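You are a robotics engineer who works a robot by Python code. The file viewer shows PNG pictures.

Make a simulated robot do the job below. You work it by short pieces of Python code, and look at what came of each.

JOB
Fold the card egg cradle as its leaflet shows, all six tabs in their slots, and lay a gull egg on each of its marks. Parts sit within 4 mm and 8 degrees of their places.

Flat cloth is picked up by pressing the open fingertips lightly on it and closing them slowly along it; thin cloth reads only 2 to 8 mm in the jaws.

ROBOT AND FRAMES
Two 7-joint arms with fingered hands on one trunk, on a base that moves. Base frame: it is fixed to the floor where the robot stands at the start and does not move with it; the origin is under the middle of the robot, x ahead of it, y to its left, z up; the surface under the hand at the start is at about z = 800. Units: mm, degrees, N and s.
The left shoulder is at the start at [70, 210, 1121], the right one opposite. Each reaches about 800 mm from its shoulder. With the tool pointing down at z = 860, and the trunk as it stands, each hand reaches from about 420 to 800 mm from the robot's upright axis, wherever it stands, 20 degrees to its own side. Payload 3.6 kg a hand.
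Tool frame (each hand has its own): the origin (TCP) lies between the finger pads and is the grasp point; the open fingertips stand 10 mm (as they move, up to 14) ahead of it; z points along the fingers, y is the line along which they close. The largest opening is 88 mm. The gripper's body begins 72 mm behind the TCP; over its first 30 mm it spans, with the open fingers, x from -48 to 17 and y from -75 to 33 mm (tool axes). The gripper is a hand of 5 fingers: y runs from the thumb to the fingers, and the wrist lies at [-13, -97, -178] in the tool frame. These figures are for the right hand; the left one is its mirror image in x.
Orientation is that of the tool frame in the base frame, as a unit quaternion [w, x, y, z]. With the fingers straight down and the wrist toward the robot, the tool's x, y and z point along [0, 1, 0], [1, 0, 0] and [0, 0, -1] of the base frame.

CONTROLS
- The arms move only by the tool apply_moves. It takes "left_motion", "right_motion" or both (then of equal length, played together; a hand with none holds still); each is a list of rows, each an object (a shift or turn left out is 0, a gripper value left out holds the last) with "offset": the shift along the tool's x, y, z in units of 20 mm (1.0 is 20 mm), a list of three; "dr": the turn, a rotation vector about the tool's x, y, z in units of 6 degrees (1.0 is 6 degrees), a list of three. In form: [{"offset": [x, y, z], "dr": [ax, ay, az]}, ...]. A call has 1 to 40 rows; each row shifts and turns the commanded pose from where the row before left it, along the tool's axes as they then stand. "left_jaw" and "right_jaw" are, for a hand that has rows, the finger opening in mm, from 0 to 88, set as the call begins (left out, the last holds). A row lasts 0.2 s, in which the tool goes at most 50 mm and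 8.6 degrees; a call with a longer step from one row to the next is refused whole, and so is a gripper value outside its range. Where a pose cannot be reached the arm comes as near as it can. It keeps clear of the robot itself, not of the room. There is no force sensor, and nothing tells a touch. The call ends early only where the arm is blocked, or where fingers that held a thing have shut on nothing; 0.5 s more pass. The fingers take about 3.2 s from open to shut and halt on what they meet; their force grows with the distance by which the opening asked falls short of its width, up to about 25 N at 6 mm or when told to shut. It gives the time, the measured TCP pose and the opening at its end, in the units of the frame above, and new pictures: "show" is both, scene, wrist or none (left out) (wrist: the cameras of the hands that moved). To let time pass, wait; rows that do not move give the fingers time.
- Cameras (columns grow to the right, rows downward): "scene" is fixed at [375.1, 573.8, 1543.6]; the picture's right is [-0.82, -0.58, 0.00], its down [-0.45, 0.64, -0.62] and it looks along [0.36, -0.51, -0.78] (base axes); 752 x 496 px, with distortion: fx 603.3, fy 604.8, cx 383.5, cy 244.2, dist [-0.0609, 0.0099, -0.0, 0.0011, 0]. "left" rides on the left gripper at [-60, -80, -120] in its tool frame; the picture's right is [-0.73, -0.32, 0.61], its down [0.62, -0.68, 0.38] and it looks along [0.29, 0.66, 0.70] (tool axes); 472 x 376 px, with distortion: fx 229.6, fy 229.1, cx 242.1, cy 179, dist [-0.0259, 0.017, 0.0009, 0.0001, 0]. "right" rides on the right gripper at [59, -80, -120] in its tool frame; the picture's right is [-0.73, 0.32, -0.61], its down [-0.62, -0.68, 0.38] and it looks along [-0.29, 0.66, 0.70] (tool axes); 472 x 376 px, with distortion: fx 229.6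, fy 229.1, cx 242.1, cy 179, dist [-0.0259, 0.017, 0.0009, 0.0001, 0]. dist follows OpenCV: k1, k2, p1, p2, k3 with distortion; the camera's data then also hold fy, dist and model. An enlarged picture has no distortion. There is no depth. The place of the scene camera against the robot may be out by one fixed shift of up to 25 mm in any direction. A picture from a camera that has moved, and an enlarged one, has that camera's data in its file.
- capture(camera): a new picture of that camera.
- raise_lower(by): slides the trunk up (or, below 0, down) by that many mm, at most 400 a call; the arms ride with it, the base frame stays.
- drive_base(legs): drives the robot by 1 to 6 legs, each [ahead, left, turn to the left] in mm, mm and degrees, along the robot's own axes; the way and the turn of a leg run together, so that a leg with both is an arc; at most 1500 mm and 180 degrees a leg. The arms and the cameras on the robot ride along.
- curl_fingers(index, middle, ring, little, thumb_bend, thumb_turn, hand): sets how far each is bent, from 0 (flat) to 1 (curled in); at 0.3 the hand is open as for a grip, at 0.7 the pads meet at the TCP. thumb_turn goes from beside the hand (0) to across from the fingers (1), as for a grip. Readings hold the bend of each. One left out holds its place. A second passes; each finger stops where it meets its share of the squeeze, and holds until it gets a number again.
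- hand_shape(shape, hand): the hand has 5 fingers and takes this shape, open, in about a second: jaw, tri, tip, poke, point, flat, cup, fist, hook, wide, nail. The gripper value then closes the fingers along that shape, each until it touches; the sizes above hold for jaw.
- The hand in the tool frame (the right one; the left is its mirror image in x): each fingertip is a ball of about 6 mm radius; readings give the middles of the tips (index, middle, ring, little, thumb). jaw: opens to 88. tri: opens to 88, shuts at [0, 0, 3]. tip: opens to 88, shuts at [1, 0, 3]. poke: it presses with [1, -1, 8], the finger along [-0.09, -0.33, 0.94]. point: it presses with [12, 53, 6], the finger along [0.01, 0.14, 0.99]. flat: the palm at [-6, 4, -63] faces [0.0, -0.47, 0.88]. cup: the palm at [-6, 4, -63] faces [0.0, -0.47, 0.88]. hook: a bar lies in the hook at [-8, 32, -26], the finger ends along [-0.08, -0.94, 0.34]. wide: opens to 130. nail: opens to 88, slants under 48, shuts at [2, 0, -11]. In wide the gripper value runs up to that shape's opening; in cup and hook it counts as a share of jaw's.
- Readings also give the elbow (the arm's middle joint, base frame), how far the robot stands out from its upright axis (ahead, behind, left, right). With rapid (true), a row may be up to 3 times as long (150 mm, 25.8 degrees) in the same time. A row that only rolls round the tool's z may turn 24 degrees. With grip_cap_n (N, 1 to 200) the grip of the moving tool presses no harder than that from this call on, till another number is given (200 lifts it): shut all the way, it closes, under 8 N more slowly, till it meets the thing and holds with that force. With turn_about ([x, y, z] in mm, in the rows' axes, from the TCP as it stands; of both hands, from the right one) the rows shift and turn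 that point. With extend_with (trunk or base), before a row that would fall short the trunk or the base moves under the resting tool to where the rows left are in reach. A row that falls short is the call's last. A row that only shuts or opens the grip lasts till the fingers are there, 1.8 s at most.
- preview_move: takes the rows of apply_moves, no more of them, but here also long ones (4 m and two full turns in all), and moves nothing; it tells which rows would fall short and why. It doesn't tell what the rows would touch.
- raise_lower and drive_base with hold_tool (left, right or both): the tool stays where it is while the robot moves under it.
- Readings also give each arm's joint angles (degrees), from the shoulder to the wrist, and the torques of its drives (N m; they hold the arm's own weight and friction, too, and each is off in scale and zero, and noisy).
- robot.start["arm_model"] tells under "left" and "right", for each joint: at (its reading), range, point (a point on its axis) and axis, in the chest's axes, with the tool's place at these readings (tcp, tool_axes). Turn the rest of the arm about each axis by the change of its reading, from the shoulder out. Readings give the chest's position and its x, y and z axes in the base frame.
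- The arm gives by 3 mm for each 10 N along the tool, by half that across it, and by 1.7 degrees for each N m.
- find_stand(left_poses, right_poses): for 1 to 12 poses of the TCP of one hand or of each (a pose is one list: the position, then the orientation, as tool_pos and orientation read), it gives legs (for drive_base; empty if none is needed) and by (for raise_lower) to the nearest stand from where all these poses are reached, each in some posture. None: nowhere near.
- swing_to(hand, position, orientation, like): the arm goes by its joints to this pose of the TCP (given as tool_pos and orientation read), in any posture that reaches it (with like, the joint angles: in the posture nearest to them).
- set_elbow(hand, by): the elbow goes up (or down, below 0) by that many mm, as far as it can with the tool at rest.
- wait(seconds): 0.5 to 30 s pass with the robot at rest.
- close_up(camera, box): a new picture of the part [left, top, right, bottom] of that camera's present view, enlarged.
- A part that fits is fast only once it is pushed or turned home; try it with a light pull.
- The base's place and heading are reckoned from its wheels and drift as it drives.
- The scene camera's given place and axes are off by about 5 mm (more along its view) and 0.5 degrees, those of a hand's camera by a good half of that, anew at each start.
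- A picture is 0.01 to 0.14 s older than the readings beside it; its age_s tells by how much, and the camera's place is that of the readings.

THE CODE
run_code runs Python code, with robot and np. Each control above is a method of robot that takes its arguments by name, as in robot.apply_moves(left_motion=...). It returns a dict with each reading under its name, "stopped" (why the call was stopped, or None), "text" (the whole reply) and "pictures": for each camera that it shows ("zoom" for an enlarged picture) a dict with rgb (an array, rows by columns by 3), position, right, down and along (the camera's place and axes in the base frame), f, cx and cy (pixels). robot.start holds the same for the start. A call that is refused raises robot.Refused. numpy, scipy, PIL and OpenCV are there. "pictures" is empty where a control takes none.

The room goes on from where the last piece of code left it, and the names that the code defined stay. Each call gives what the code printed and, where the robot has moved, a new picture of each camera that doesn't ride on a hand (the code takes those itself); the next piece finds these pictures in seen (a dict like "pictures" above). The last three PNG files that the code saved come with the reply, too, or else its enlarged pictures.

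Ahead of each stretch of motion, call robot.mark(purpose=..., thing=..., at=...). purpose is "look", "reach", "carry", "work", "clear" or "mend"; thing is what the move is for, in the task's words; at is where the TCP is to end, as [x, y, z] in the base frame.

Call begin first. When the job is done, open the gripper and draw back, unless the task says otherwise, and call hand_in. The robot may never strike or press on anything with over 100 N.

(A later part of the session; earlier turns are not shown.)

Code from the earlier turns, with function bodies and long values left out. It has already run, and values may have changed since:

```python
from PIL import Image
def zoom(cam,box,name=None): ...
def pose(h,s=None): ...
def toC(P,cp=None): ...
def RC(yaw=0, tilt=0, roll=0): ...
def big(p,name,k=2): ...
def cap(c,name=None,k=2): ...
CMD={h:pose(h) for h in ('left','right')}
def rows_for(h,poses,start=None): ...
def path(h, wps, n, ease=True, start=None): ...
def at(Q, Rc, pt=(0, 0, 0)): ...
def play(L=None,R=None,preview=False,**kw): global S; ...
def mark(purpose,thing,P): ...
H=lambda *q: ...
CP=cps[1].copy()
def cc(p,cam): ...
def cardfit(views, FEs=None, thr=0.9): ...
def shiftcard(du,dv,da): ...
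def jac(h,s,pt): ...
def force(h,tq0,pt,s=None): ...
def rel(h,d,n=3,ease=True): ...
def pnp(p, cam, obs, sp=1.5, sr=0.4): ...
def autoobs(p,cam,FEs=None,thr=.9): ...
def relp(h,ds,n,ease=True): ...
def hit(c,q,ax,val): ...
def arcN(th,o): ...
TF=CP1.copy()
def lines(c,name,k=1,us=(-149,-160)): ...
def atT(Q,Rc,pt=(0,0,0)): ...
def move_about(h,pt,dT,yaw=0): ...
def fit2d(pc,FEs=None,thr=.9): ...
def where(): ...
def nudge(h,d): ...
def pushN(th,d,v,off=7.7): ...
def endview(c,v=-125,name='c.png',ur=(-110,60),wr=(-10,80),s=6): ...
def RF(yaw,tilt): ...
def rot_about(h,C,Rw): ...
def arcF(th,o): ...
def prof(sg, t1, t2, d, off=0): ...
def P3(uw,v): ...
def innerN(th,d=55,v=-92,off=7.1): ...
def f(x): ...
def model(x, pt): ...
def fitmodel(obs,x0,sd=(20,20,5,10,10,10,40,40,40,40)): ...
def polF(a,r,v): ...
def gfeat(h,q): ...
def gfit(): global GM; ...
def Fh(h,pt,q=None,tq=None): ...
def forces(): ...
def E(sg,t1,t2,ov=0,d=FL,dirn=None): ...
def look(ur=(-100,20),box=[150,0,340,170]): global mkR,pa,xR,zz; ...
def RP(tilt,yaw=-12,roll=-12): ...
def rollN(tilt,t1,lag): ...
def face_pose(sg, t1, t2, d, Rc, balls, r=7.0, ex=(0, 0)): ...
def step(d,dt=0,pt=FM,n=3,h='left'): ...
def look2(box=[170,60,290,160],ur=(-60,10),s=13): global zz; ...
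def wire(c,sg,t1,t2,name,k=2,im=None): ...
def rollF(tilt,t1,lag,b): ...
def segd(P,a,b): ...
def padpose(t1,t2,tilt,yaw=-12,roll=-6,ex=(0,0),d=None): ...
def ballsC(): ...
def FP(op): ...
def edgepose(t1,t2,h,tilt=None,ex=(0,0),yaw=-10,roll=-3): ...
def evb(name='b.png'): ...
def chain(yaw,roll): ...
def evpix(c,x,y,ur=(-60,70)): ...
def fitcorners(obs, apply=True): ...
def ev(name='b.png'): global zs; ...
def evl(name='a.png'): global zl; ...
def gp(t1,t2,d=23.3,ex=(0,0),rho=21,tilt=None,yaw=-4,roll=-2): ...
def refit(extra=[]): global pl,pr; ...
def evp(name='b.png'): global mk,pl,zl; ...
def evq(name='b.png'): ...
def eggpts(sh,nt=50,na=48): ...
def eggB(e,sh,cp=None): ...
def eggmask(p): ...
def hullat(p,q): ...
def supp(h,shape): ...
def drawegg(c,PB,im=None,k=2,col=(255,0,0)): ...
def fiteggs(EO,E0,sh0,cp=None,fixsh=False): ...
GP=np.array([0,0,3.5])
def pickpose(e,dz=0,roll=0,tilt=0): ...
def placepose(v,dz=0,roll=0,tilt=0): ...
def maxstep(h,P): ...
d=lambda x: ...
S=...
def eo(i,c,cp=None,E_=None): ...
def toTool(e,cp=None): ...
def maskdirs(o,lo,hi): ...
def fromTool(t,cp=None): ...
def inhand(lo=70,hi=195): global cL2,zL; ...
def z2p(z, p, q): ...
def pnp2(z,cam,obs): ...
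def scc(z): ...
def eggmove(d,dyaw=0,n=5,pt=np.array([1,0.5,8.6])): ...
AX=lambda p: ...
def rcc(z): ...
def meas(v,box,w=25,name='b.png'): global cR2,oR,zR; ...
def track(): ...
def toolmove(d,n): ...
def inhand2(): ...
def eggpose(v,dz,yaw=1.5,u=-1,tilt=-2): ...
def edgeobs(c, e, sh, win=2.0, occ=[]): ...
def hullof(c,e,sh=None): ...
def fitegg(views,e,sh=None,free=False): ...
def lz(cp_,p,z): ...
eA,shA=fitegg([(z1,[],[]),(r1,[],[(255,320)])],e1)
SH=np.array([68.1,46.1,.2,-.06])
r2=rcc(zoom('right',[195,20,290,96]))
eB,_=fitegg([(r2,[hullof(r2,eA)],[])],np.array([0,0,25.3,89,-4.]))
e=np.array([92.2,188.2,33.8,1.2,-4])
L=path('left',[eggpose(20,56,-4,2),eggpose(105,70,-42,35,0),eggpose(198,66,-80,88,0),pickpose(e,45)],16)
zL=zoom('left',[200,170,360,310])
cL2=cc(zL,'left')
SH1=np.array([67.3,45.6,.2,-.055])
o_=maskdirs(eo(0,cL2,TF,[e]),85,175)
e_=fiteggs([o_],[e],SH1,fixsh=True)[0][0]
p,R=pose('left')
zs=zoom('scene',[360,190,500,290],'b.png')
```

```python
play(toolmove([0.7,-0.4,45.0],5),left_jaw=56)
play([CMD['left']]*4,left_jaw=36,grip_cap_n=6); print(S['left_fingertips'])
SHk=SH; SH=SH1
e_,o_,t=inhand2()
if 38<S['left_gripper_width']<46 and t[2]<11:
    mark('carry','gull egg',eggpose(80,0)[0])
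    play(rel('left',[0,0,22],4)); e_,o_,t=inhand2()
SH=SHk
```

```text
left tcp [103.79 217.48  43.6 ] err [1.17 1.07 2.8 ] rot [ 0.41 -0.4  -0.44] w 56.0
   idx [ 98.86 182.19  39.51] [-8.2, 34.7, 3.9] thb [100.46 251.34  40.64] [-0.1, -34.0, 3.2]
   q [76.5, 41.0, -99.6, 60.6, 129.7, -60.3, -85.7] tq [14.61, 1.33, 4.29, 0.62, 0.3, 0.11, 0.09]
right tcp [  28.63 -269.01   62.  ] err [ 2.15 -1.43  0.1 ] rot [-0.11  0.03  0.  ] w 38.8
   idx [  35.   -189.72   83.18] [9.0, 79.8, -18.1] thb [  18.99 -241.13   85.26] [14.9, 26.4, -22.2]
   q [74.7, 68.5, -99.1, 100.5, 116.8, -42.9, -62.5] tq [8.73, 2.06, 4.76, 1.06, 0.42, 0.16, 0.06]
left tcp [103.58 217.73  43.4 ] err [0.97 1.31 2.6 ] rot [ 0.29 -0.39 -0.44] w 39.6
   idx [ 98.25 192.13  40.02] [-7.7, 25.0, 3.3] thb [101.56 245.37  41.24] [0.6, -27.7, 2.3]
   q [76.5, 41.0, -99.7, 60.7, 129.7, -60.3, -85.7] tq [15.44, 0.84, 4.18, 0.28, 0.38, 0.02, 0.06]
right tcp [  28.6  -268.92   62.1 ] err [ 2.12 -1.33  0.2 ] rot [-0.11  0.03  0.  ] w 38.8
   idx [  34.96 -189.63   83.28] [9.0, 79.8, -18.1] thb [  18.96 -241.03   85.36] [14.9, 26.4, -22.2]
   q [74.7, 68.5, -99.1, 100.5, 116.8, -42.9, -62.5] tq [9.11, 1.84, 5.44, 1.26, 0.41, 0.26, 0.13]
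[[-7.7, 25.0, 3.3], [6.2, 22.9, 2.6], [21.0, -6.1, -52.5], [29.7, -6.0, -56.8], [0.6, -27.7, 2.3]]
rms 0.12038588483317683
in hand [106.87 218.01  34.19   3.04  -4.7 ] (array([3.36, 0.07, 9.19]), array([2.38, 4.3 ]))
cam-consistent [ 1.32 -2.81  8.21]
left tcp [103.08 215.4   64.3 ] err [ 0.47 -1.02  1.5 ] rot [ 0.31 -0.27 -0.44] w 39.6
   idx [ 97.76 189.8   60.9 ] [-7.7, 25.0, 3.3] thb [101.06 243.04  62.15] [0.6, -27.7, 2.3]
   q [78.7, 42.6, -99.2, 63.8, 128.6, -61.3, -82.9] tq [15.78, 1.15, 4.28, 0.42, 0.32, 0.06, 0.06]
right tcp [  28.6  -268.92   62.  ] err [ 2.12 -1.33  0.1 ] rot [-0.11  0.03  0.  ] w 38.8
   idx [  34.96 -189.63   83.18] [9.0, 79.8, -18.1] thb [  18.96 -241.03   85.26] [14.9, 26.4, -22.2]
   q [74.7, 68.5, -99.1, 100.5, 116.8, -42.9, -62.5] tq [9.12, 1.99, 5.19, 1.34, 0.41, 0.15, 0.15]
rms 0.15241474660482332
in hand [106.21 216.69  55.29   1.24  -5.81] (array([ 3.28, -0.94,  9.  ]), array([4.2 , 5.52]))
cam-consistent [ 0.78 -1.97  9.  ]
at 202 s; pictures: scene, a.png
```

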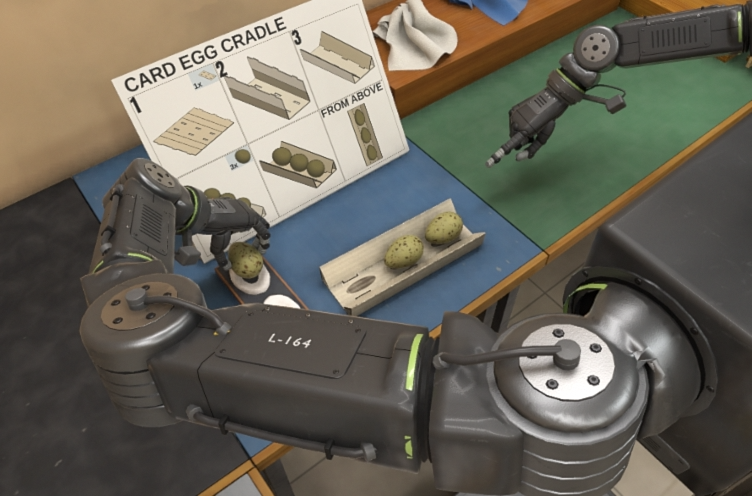

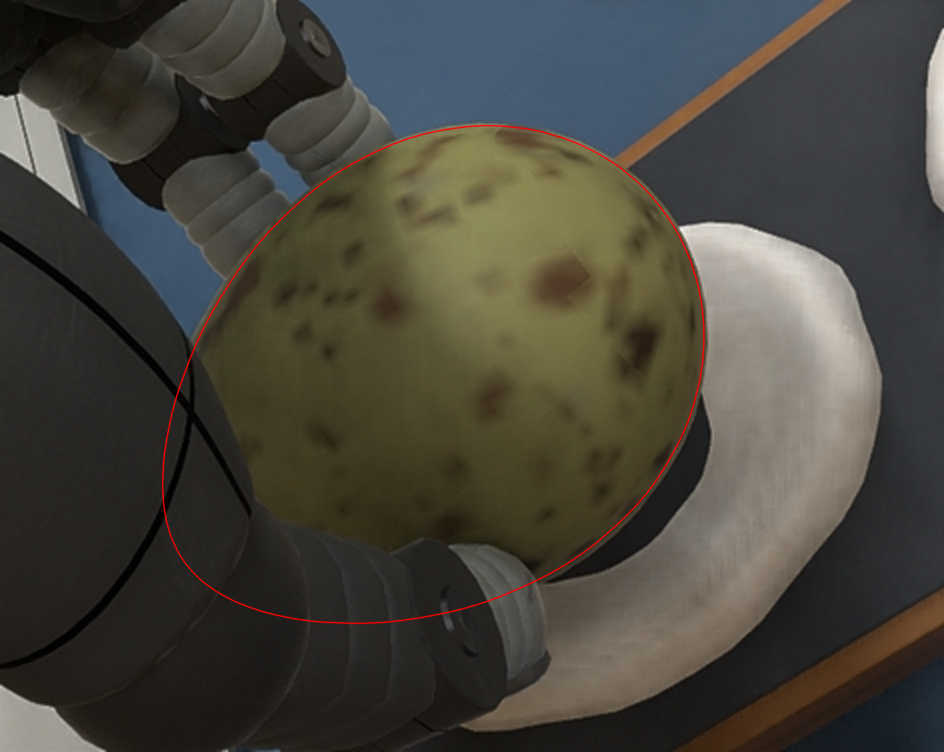

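```python
L=path('left',[eggpose(205,55,-76,92,0),eggpose(150,64,-36,45,0),eggpose(92,46,-2,3),eggpose(80.3,13,1.5,-0.5,-2.5)],15); print(maxstep('left',L))
t=robot.preview_move(left_motion=rows_for('left',L+[eggpose(80,-2,2.5,-0.5,-2.5)]))['text']; print(t[:200])
if t.startswith('every'):
    mark('carry','gull egg',eggpose(80,0)[0])
    play(L); print(S['left_fingertips'])
    zL=zoom('left',[195,130,385,320],'a.png'); zR=zoom('right',[195,0,300,84],'b.png'); pl=cap('left','c.png')
```

```text
(np.float64(20.923024664081385), np.float64(6.579134098417008))
every row is in reach
left fingertips at the last pose, as now bent (base frame): [[707.0, 145.0, 830.0], [711.0, 160.0, 831.0], [685.0, 183.0, 886.0], [688.0, 192.0, 890.0], [659.0, 169.0, 829.0]]
left tcp [ 1.74 83.09 47.6 ] err [2.98 0.61 0.82] rot [-0.06  0.43  0.22] w 38.5
   idx [26.37 75.27 44.82] [-8.4, 24.3, 3.8] thb [-25.99  82.4   43.46] [-0.1, -27.9, 2.9]
   q [79.1, 39.3, -113.0, 122.0, 23.9, -72.6, 100.0] tq [11.24, -0.35, 4.19, 1.57, -0.63, -0.01, 0.06]
right tcp [  28.55 -269.37   62.  ] err [ 2.07 -1.78  0.1 ] rot [-0.11  0.03  0.11] w 38.8
   idx [  35.07 -190.08   83.18] [9.0, 79.8, -18.1] thb [  18.97 -241.46   85.26] [14.9, 26.4, -22.2]
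   q [74.7, 68.4, -99.1, 100.4, 116.8, -42.9, -62.5] tq [8.35, 1.79, 5.17, 1.02, 0.49, 0.13, 0.07]
[[-8.4, 24.3, 3.8], [6.2, 22.9, 2.6], [20.5, -4.6, -55.3], [31.1, -3.8, -58.9], [-0.1, -27.9, 2.9]]
at 205 s; pictures: scene, a.png, b.png, c.png
```

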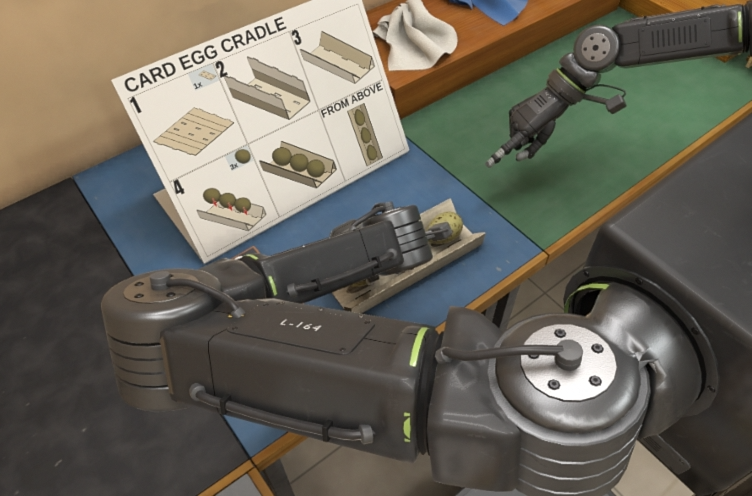

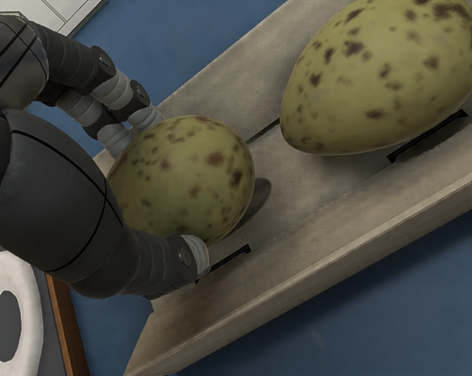

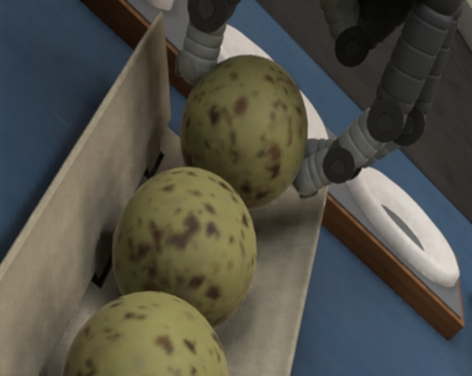

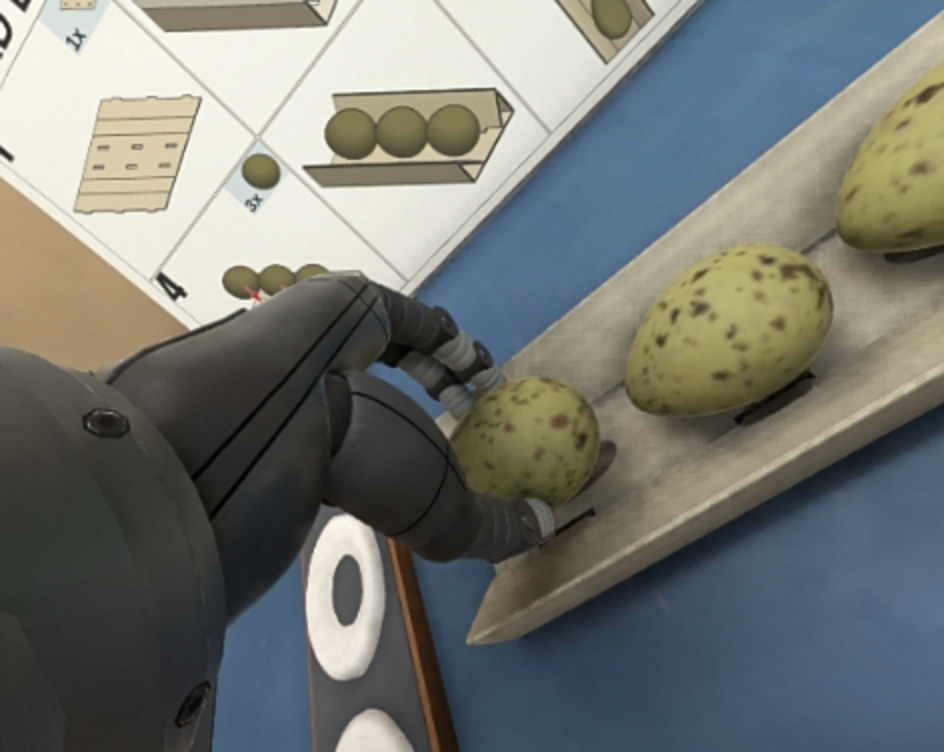

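```python
track()
zp=lambda q: z2p(zL,pl,q)
cP,_=pnp2(pl,'left',[((-16.1,-13.8,2),zp((461,108))),((-16.1,13.8,2),zp((386,157))),((-16.1,74.1,2),zp((247,243))),((-44,125,31.8),H(468,643)),((43.3,125,31.8),zp((92,157))),((0,54.2,2),zp((270,182)))])
z1=lz(cP,pl,zoom('left',[300,108,430,222])); z2=lz(cP,pl,zoom('left',[205,170,325,280])); r2=rcc(zoom('right',[195,20,290,96])); r3=rcc(zoom('right',[210,0,290,64]))
eB,_=fitegg([(z1,[],[]),(r2,[hullof(r2,eA)],[(260,330)]),(scc(zs),[],[])],eB)
eC,_=fitegg([(z2,[],[(60,205)]),(r3,[hullof(r3,eB)],[])],np.array([0,80,39,90,-4.]))
Image.fromarray(drawegg(z1,eggB(eB,SH,CP))).save('a.png'); Image.fromarray(drawegg(z2,eggB(eC,SH,CP))).save('b.png'); Image.fromarray(drawegg(r3,eggB(eC,SH,CP),drawegg(r3,eggB(eB,SH,CP)))).save('c.png')
```

```text
6
shift [-0.2  -0.25  0.05] res [-0.   -0.05 -0.02  0.08  0.   -0.03 -0.01  0.06 -0.01 -0.07  0.04  0.01]
card in table frame [-28.44 -20.92   0.  ] -3.720744823832703
left [ 0.82 -1.72 -3.03 -0.47 -0.16  0.09] max 7.230078435693473
rms 0.6658043105951633
rms 0.5344039252558289
rms 0.4074073354977206
egg [-0.83  2.55 25.91 89.82 -5.8 ] [68.1  46.1   0.2  -0.06] [45, 21, 43]
rms 0.44543853210713014
rms 0.4265674006712157
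rms 0.42493327937712105
egg [ 0.43 80.83 37.59 89.41 -4.74] [68.1  46.1   0.2  -0.06] [25, 35]
at 205 s; pictures: a.png, b.png, c.png
```

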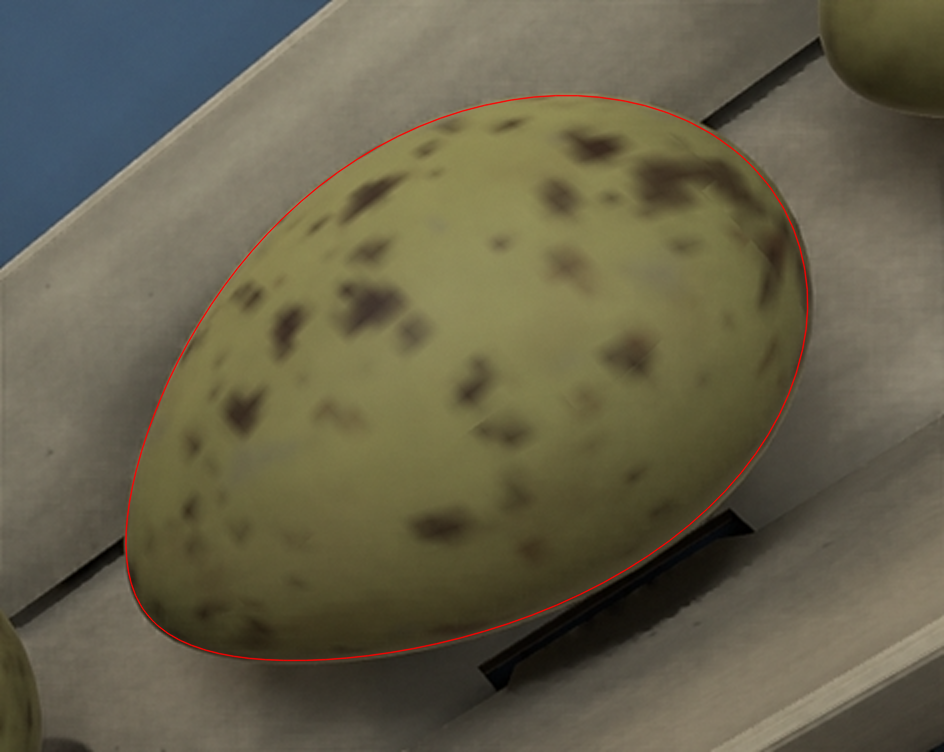

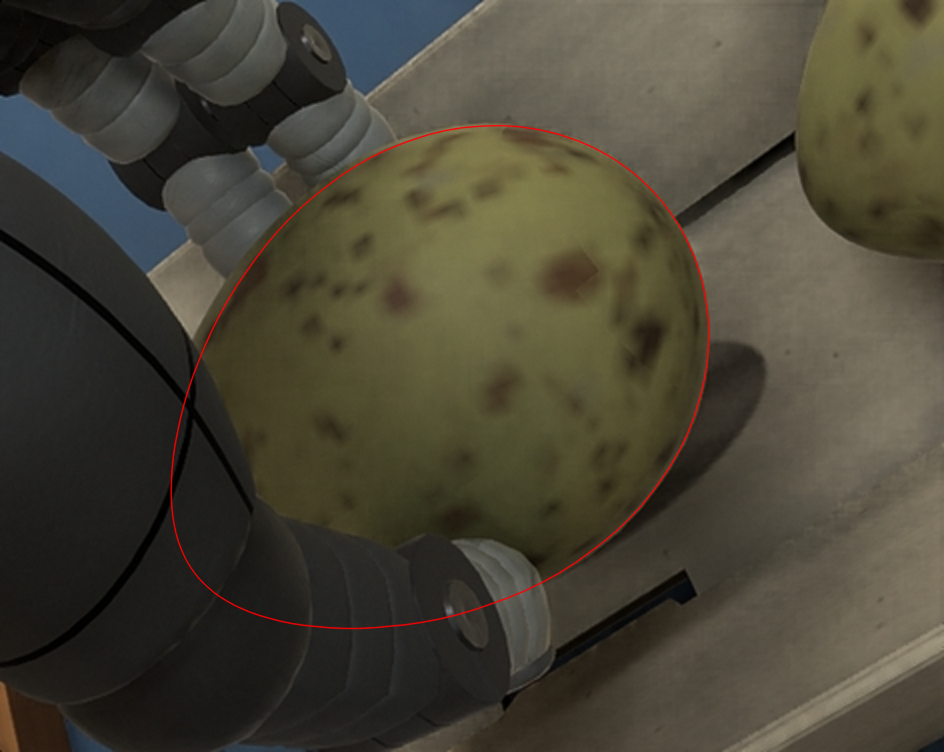

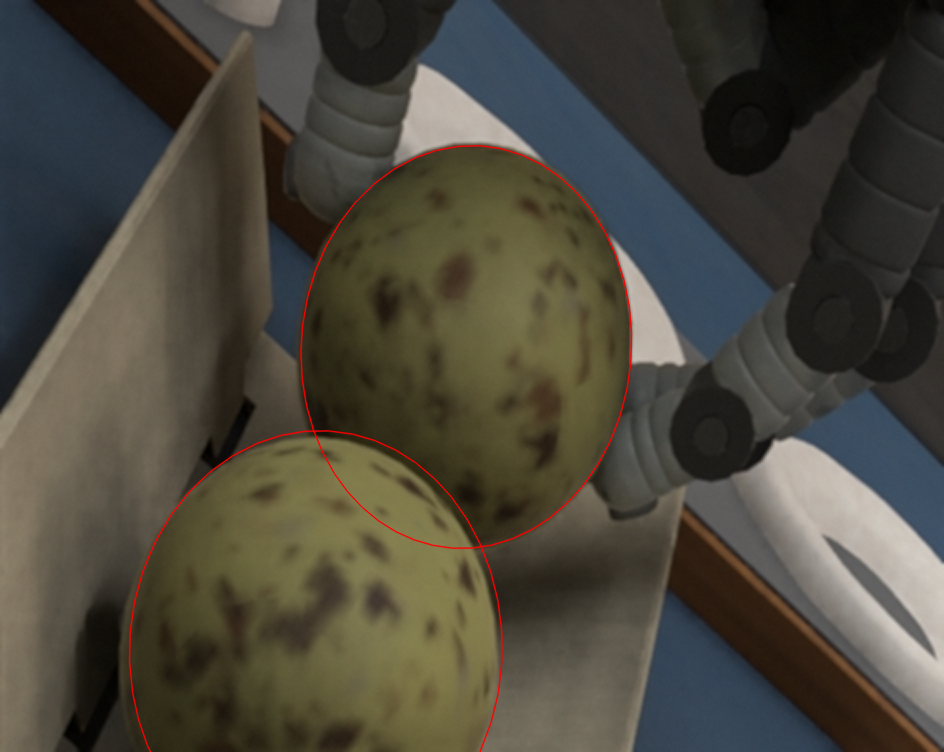

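```python
play(eggmove([-0.8,-1.8,-12.0],0.5,4)); forces()
pl=cap('left','a.png'); r3=rcc(zoom('right',[210,0,290,64]))
eC,_=fitegg([(r3,[hullof(r3,eB)],[])],np.array([-.3,79,25.6,90,-5.])); Image.fromarray(drawegg(r3,eggB(eC,SH,CP))).save('c.png')
zL=zoom('left',[205,170,325,280]); big(zL,'b.png',2)
```

```text
left tcp [ 1.61 79.34 36.3 ] err [ 3.38 -1.59  1.52] rot [0.08 0.23 0.21] w 38.5
   idx [26.3  71.7  33.49] [-8.4, 24.3, 3.8] thb [-26.12  78.41  32.22] [-0.1, -27.9, 2.9]
   q [77.5, 38.4, -113.1, 120.6, 22.6, -72.7, 100.8] tq [11.55, -0.42, 4.39, 1.71, -0.61, -0.08, 0.09]
right tcp [  28.62 -269.1    62.  ] err [ 2.16 -1.74  0.1 ] rot [-0.11  0.03  0.11] w 38.8
   idx [  35.21 -189.82   83.18] [9.0, 79.8, -18.1] thb [  19.06 -241.19   85.26] [14.9, 26.4, -22.2]
   q [74.7, 68.4, -99.1, 100.4, 116.8, -42.9, -62.5] tq [8.87, 2.05, 5.59, 0.97, 0.43, 0.14, 0.16]
F left [-0.5   0.32  0.44] F right [ 0.38  1.34 -1.38]
rms 0.31725146781540414
rms 0.20933840274471247
rms 0.19714225499489824
egg [-0.54 76.05 27.88 90.56  1.91] [68.1  46.1   0.2  -0.06] [29]
at 207 s; pictures: scene, a.png, c.png, b.png
```

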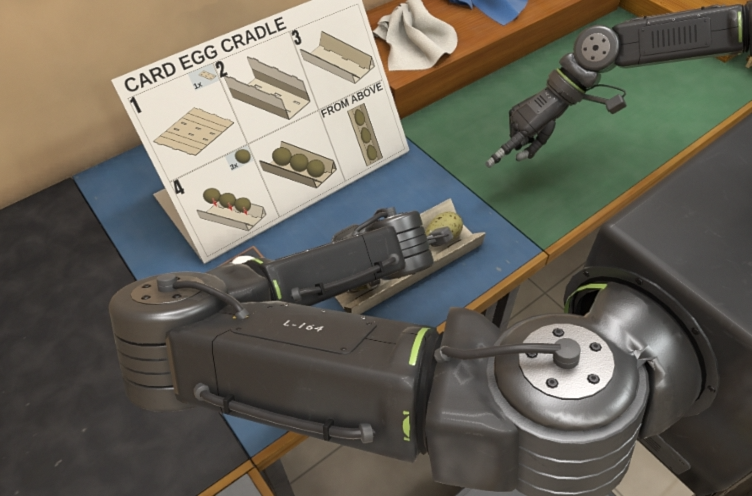

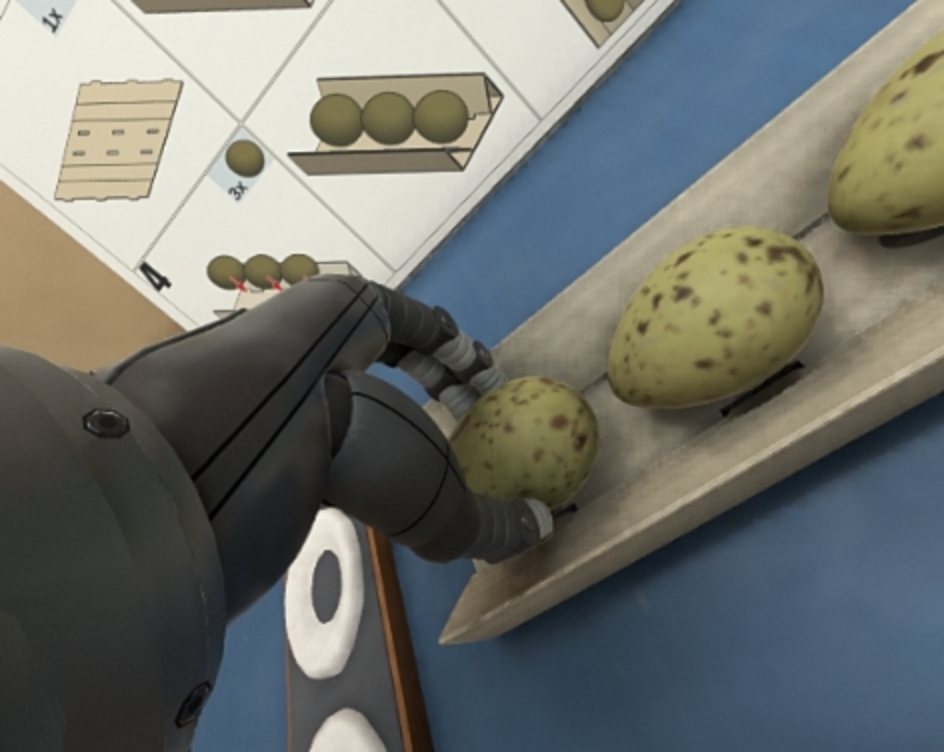

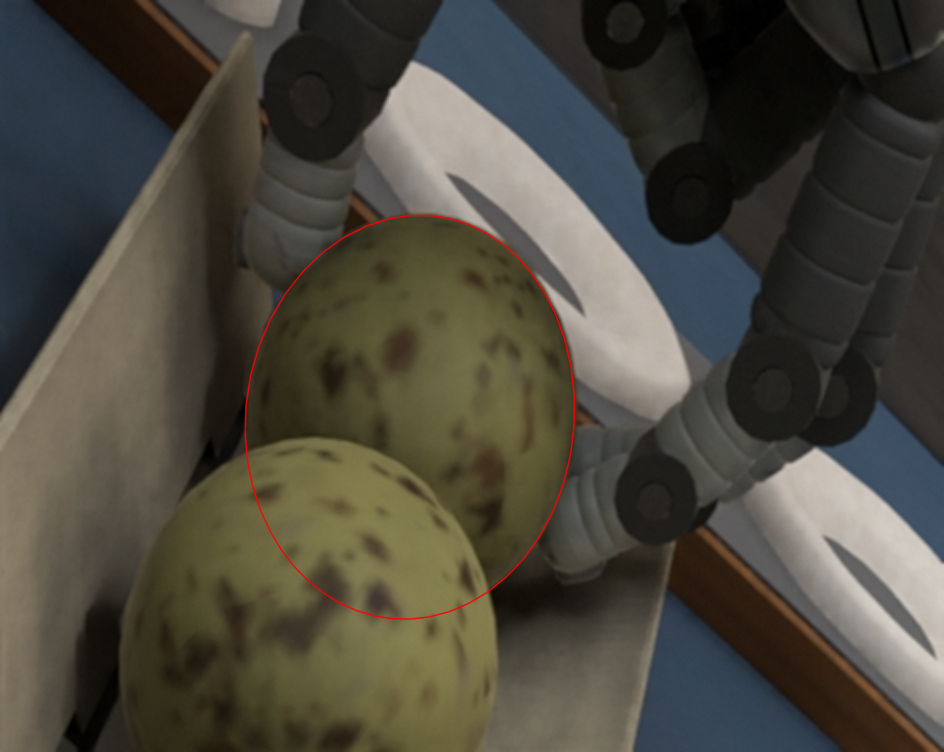

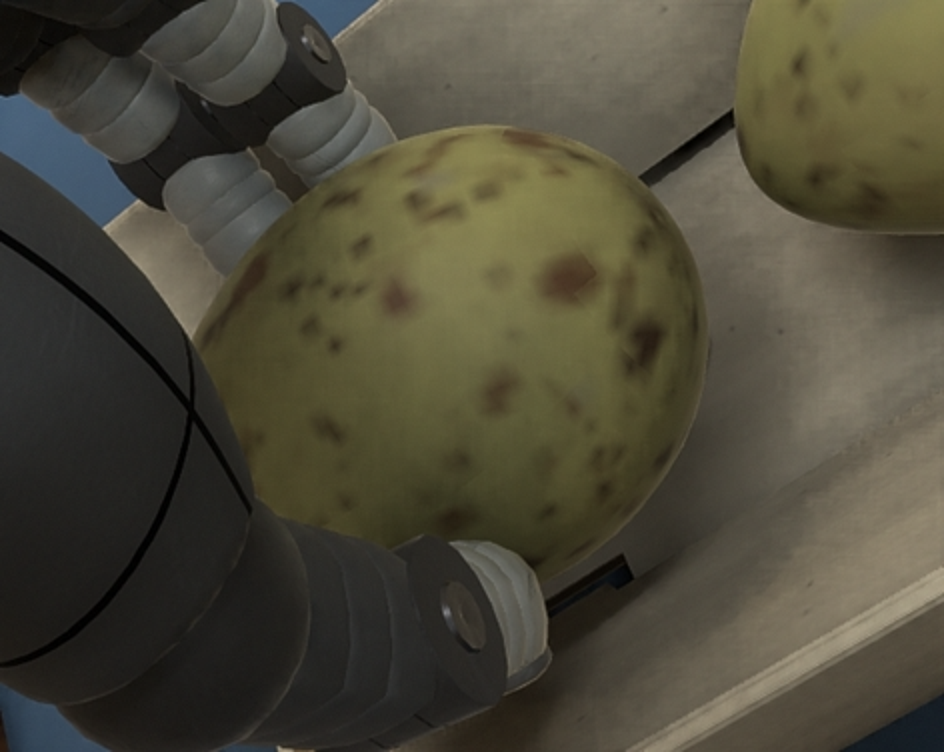

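```python
zp=lambda q: z2p(zL,pl,H(*q))
cP,_=pnp2(pl,'left',[((-16.1,-13.8,2),H(798,360)),((-16.1,13.8,2),H(719,411)),((-16.1,74.1,2),zp((622,552))),((-44,125,31.8),H(440,641)),((43.3,125,31.8),zp((102,232)))])
z2=lz(cP,pl,zL)
eC,_=fitegg([(z2,[],[(60,205)]),(r3,[hullof(r3,eB)],[])],np.array([0,79,25.6,90,-4.]))
```

```text
left [ 1.33 -0.93 -3.44 -0.28 -0.4   0.01] max 9.468195037315413
rms 0.5174396614849415
rms 0.4241463929036754
rms 0.31494880370054773
egg [-0.29 79.43 26.95 91.26 -3.09] [68.1  46.1   0.2  -0.06] [25, 30]
at 207 s; pictures: none, as the robot has not moved
```

```python
play(eggmove([-0.2,-0.4,-1.2],0,1))
mark('clear','gull egg',eggpose(80,35)[0])
play([CMD['left']]*3+rel('left',[0,0,35],6),left_jaw=47); print(S['left_fingertips'])
pl=cap('left','a.png'); r3=rcc(zoom('right',[210,0,290,64]))
eC,_=fitegg([(r3,[hullof(r3,eB)],[])],np.array([-.3,80,25.6,90,-5.])); Image.fromarray(drawegg(r3,eggB(eC,SH,CP))).save('c.png')
zL=zoom('left',[230,180,370,345]); big(zL,'b.png',2)
```

```text
left tcp [ 0.3  79.69 34.7 ] err [ 2.26 -0.83  1.12] rot [0.04 0.49 0.22] w 38.5
   idx [24.99 72.07 31.87] [-8.4, 24.3, 3.8] thb [-27.43  78.78  30.6 ] [-0.1, -27.9, 2.9]
   q [77.2, 38.2, -113.2, 120.5, 22.3, -72.7, 101.0] tq [11.15, -0.38, 4.06, 1.62, -0.42, 0.09, 0.04]
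right tcp [  28.5  -269.04   62.  ] err [ 2.03 -1.69  0.1 ] rot [-0.11  0.03  0.11] w 38.8
   idx [  35.08 -189.77   83.18] [9.0, 79.8, -18.1] thb [  18.93 -241.13   85.26] [14.9, 26.4, -22.2]
   q [74.7, 68.4, -99.1, 100.4, 116.8, -42.9, -62.5] tq [8.72, 1.45, 5.09, 0.74, 0.39, 0.19, 0.0]
left tcp [ 0.18 80.29 69.7 ] err [ 2.14 -0.24  1.12] rot [0.04 0.49 0.22] w 47.5
   idx [30.26 72.93 67.11] [-8.3, 29.7, 3.8] thb [-29.33  79.43  65.03] [0.0, -29.7, 3.4]
   q [81.6, 39.7, -111.6, 124.6, 27.3, -75.0, 99.5] tq [12.35, 0.05, 4.65, 1.89, -0.45, -0.15, 0.04]
right tcp [  28.53 -269.14   62.  ] err [ 2.07 -1.78  0.1 ] rot [-0.11  0.03  0.11] w 38.8
   idx [  35.12 -189.86   83.18] [9.0, 79.8, -18.1] thb [  18.97 -241.22   85.26] [14.9, 26.4, -22.2]
   q [74.7, 68.4, -99.1, 100.4, 116.8, -43.0, -62.4] tq [9.52, 1.86, 5.37, 1.13, 0.39, 0.17, 0.13]
[[-8.3, 29.7, 3.8], [6.7, 29.7, 2.5], [22.2, -6.1, -46.0], [31.4, -7.0, -52.2], [0.0, -29.7, 3.4]]
rms 0.5003688883745929
rms 0.225504843500013
rms 0.26518810779143587
egg [ -1.51  77.63  25.01  93.53 -11.01] [68.1  46.1   0.2  -0.06] [30]
at 210 s; pictures: scene, a.png, c.png, b.png
```

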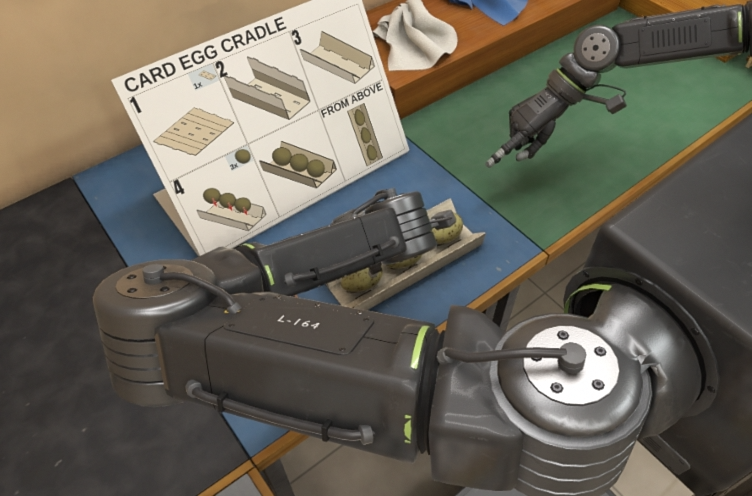

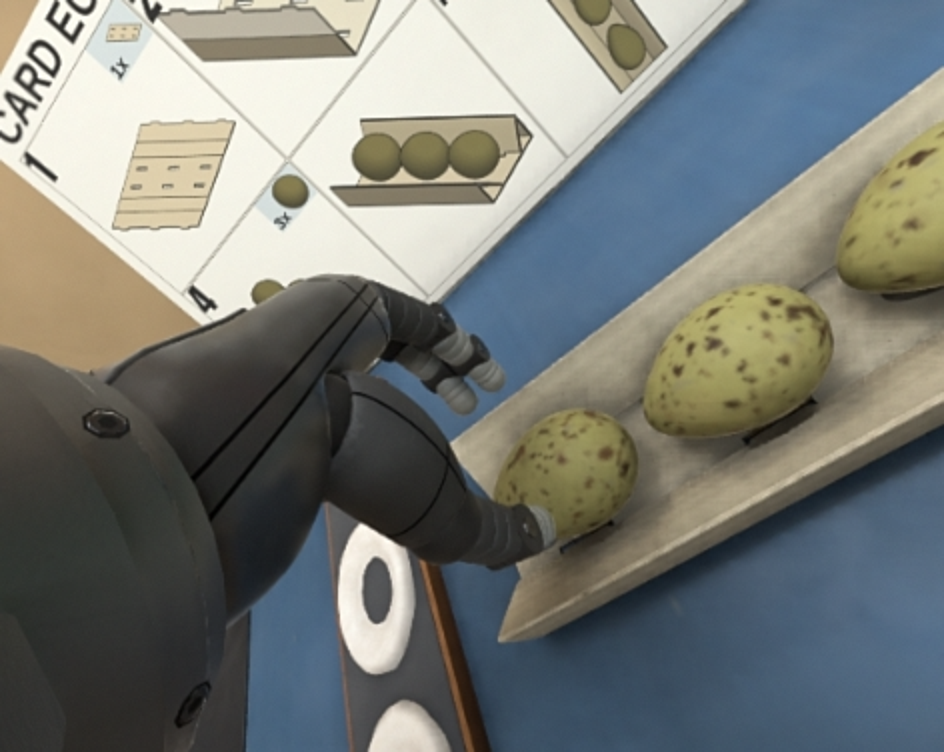

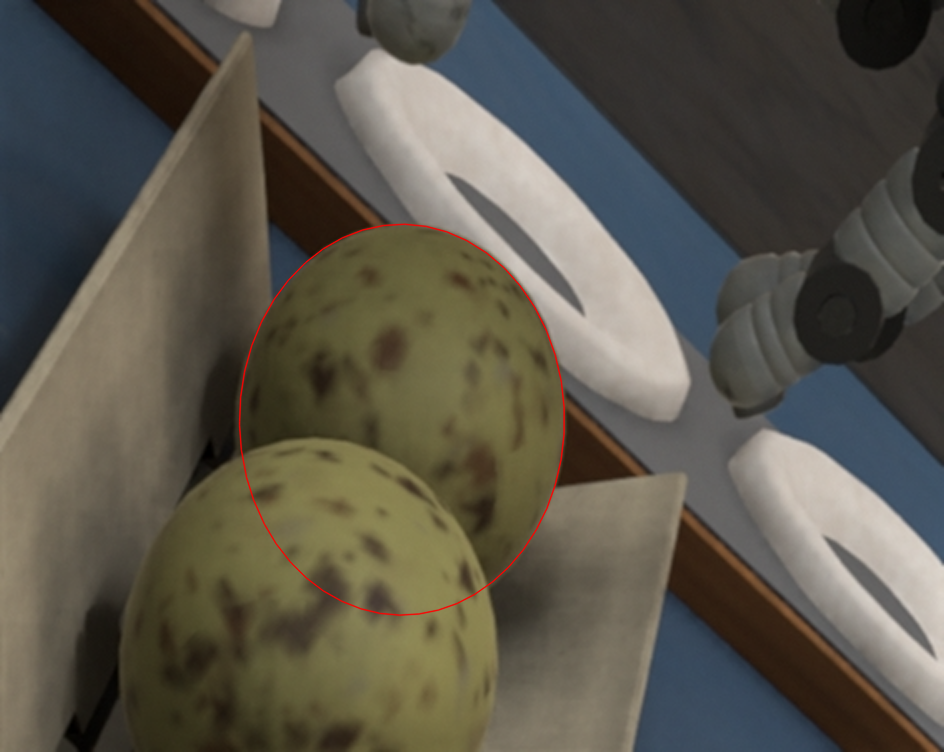

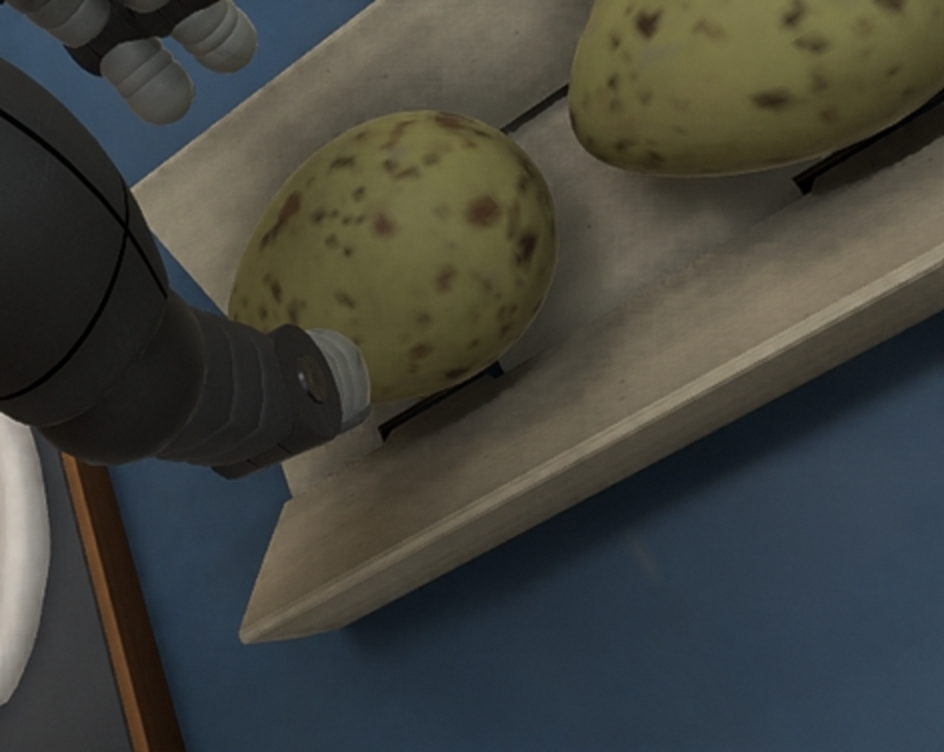

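```python
plC,zLC=pl,zL
W=at([-25,190,185],RC(-50,0,0),GP)
L=path('left',[eggpose(95,75,-6,-3,-1),W],12); print(maxstep('left',L))
t=robot.preview_move(left_motion=rows_for('left',L))['text']; print(t[:100])
mark('clear','egg cradle',W[0])
play(L,left_jaw=88)
pl=cap('left','a.png'); zS=zoom('scene',[305,190,505,325]); big(zS,'b.png',2); zR=zoom('right',[150,0,325,140]); big(zR,'c.png',2)
```

```text
(np.float64(24.89496374323666), np.float64(4.9274687342203825))
every row is in reach
left fingertips at the last pose, as now bent (base frame): [[703.0, 238.0, 98
left tcp [-21.49 187.93 190.6 ] err [ 3.51 -2.07  2.1 ] rot [ 0.28  0.4  -0.1 ] w 79.6
   idx [  5.96 144.65 188.2 ] [-6.9, 50.8, 2.1] thb [-55.1  227.09 189.65] [-0.5, -51.6, 1.2]
   q [108.4, 72.3, -115.1, 124.5, 92.2, -43.9, -3.9] tq [8.41, -3.1, 4.75, 0.4, -0.09, 0.49, 0.12]
right tcp [  28.5  -268.51   62.2 ] err [ 2.04 -1.15  0.3 ] rot [0. 0. 0.] w 38.8
   idx [  34.93 -189.17   83.22] [9.0, 79.8, -18.1] thb [  18.88 -240.56   85.4 ] [14.9, 26.4, -22.2]
   q [74.7, 68.4, -99.1, 100.3, 116.9, -43.0, -62.5] tq [8.78, 2.02, 5.21, 1.3, 0.45, 0.18, 0.11]
at 215 s; pictures: scene, a.png, b.png, c.png
```

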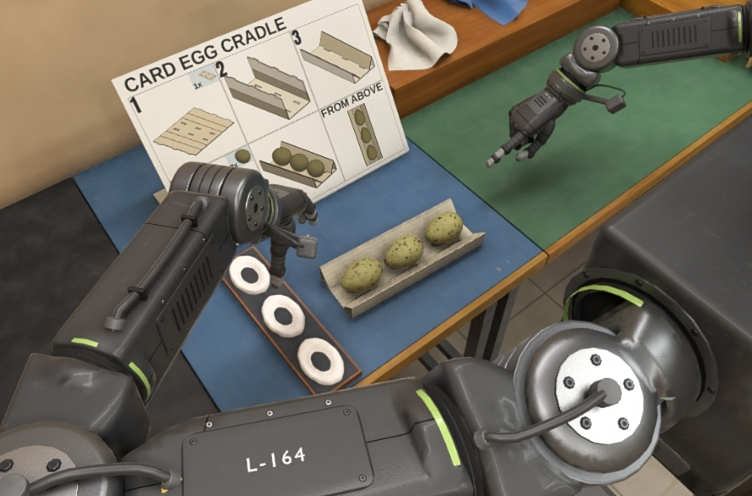

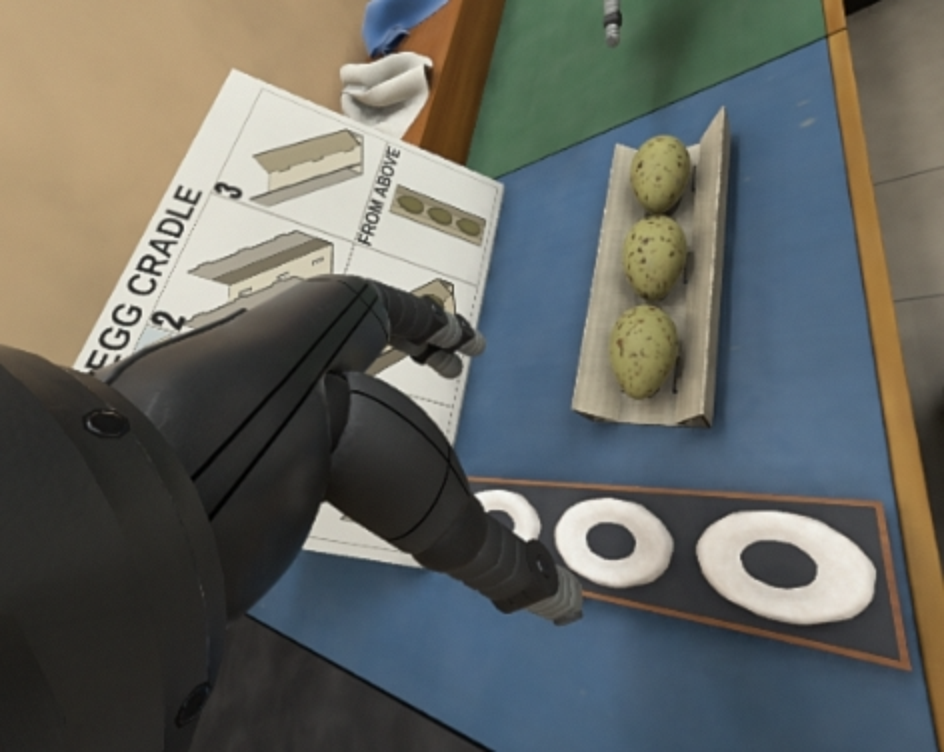

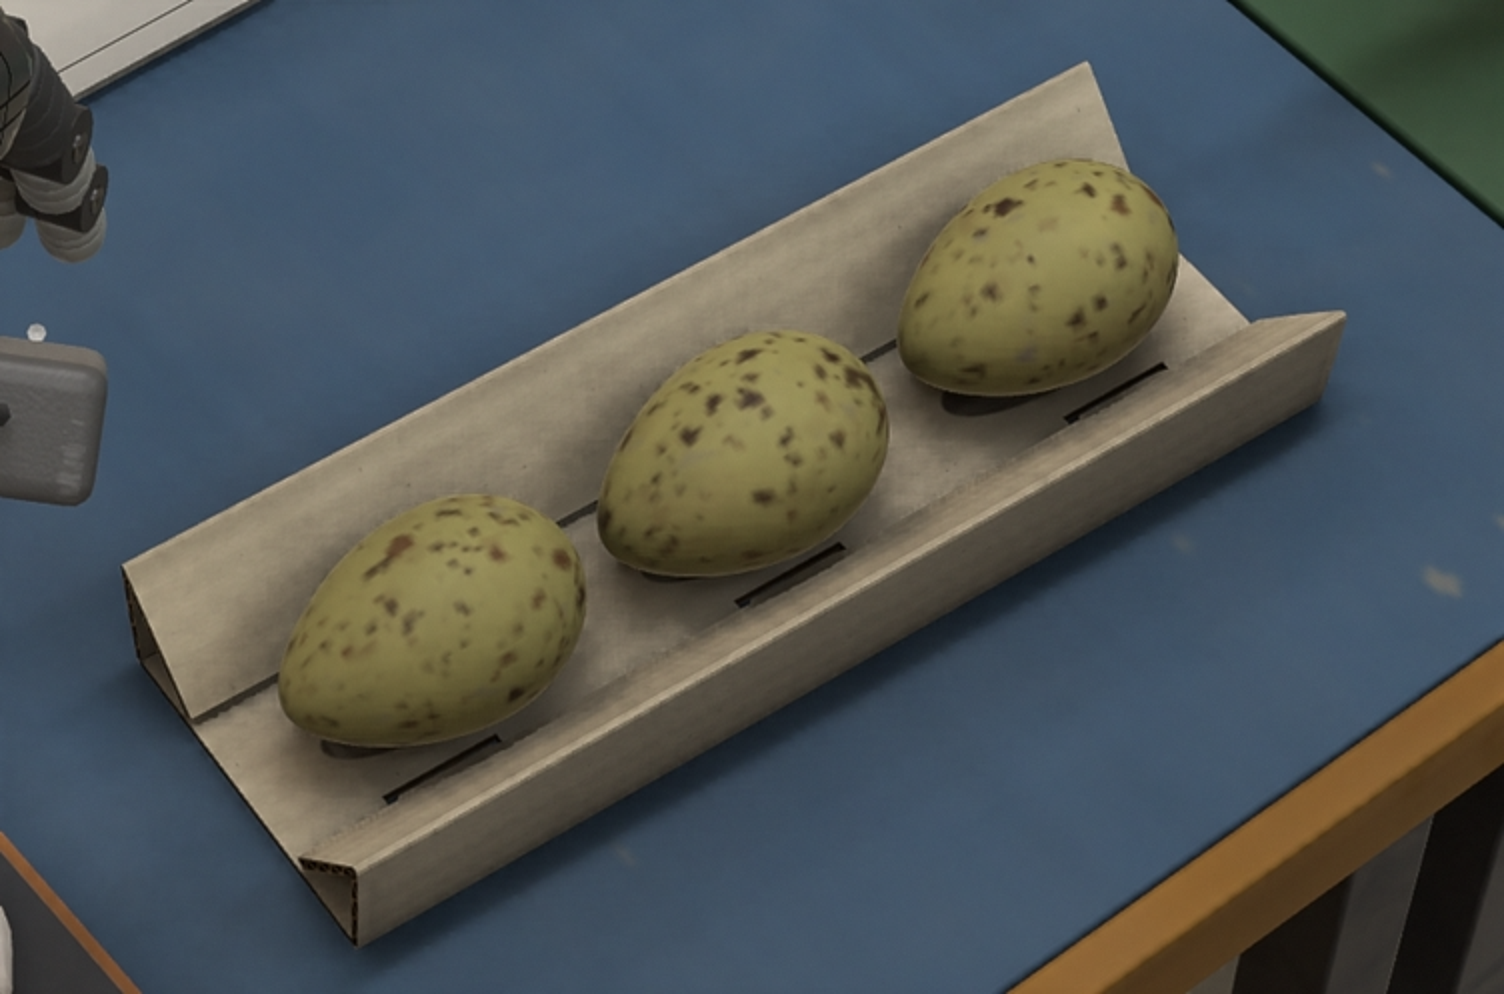

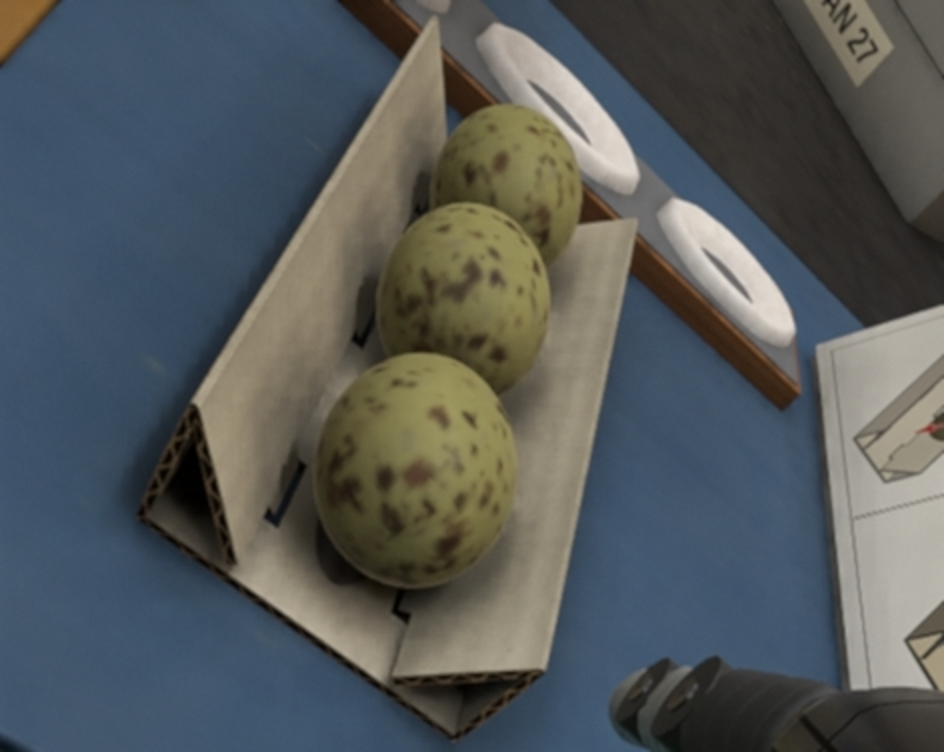

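```python
zL=zoom('left',[225,48,435,218]); big(zL,'a.png',3)
```

```text
at 217 s; pictures: a.png
```

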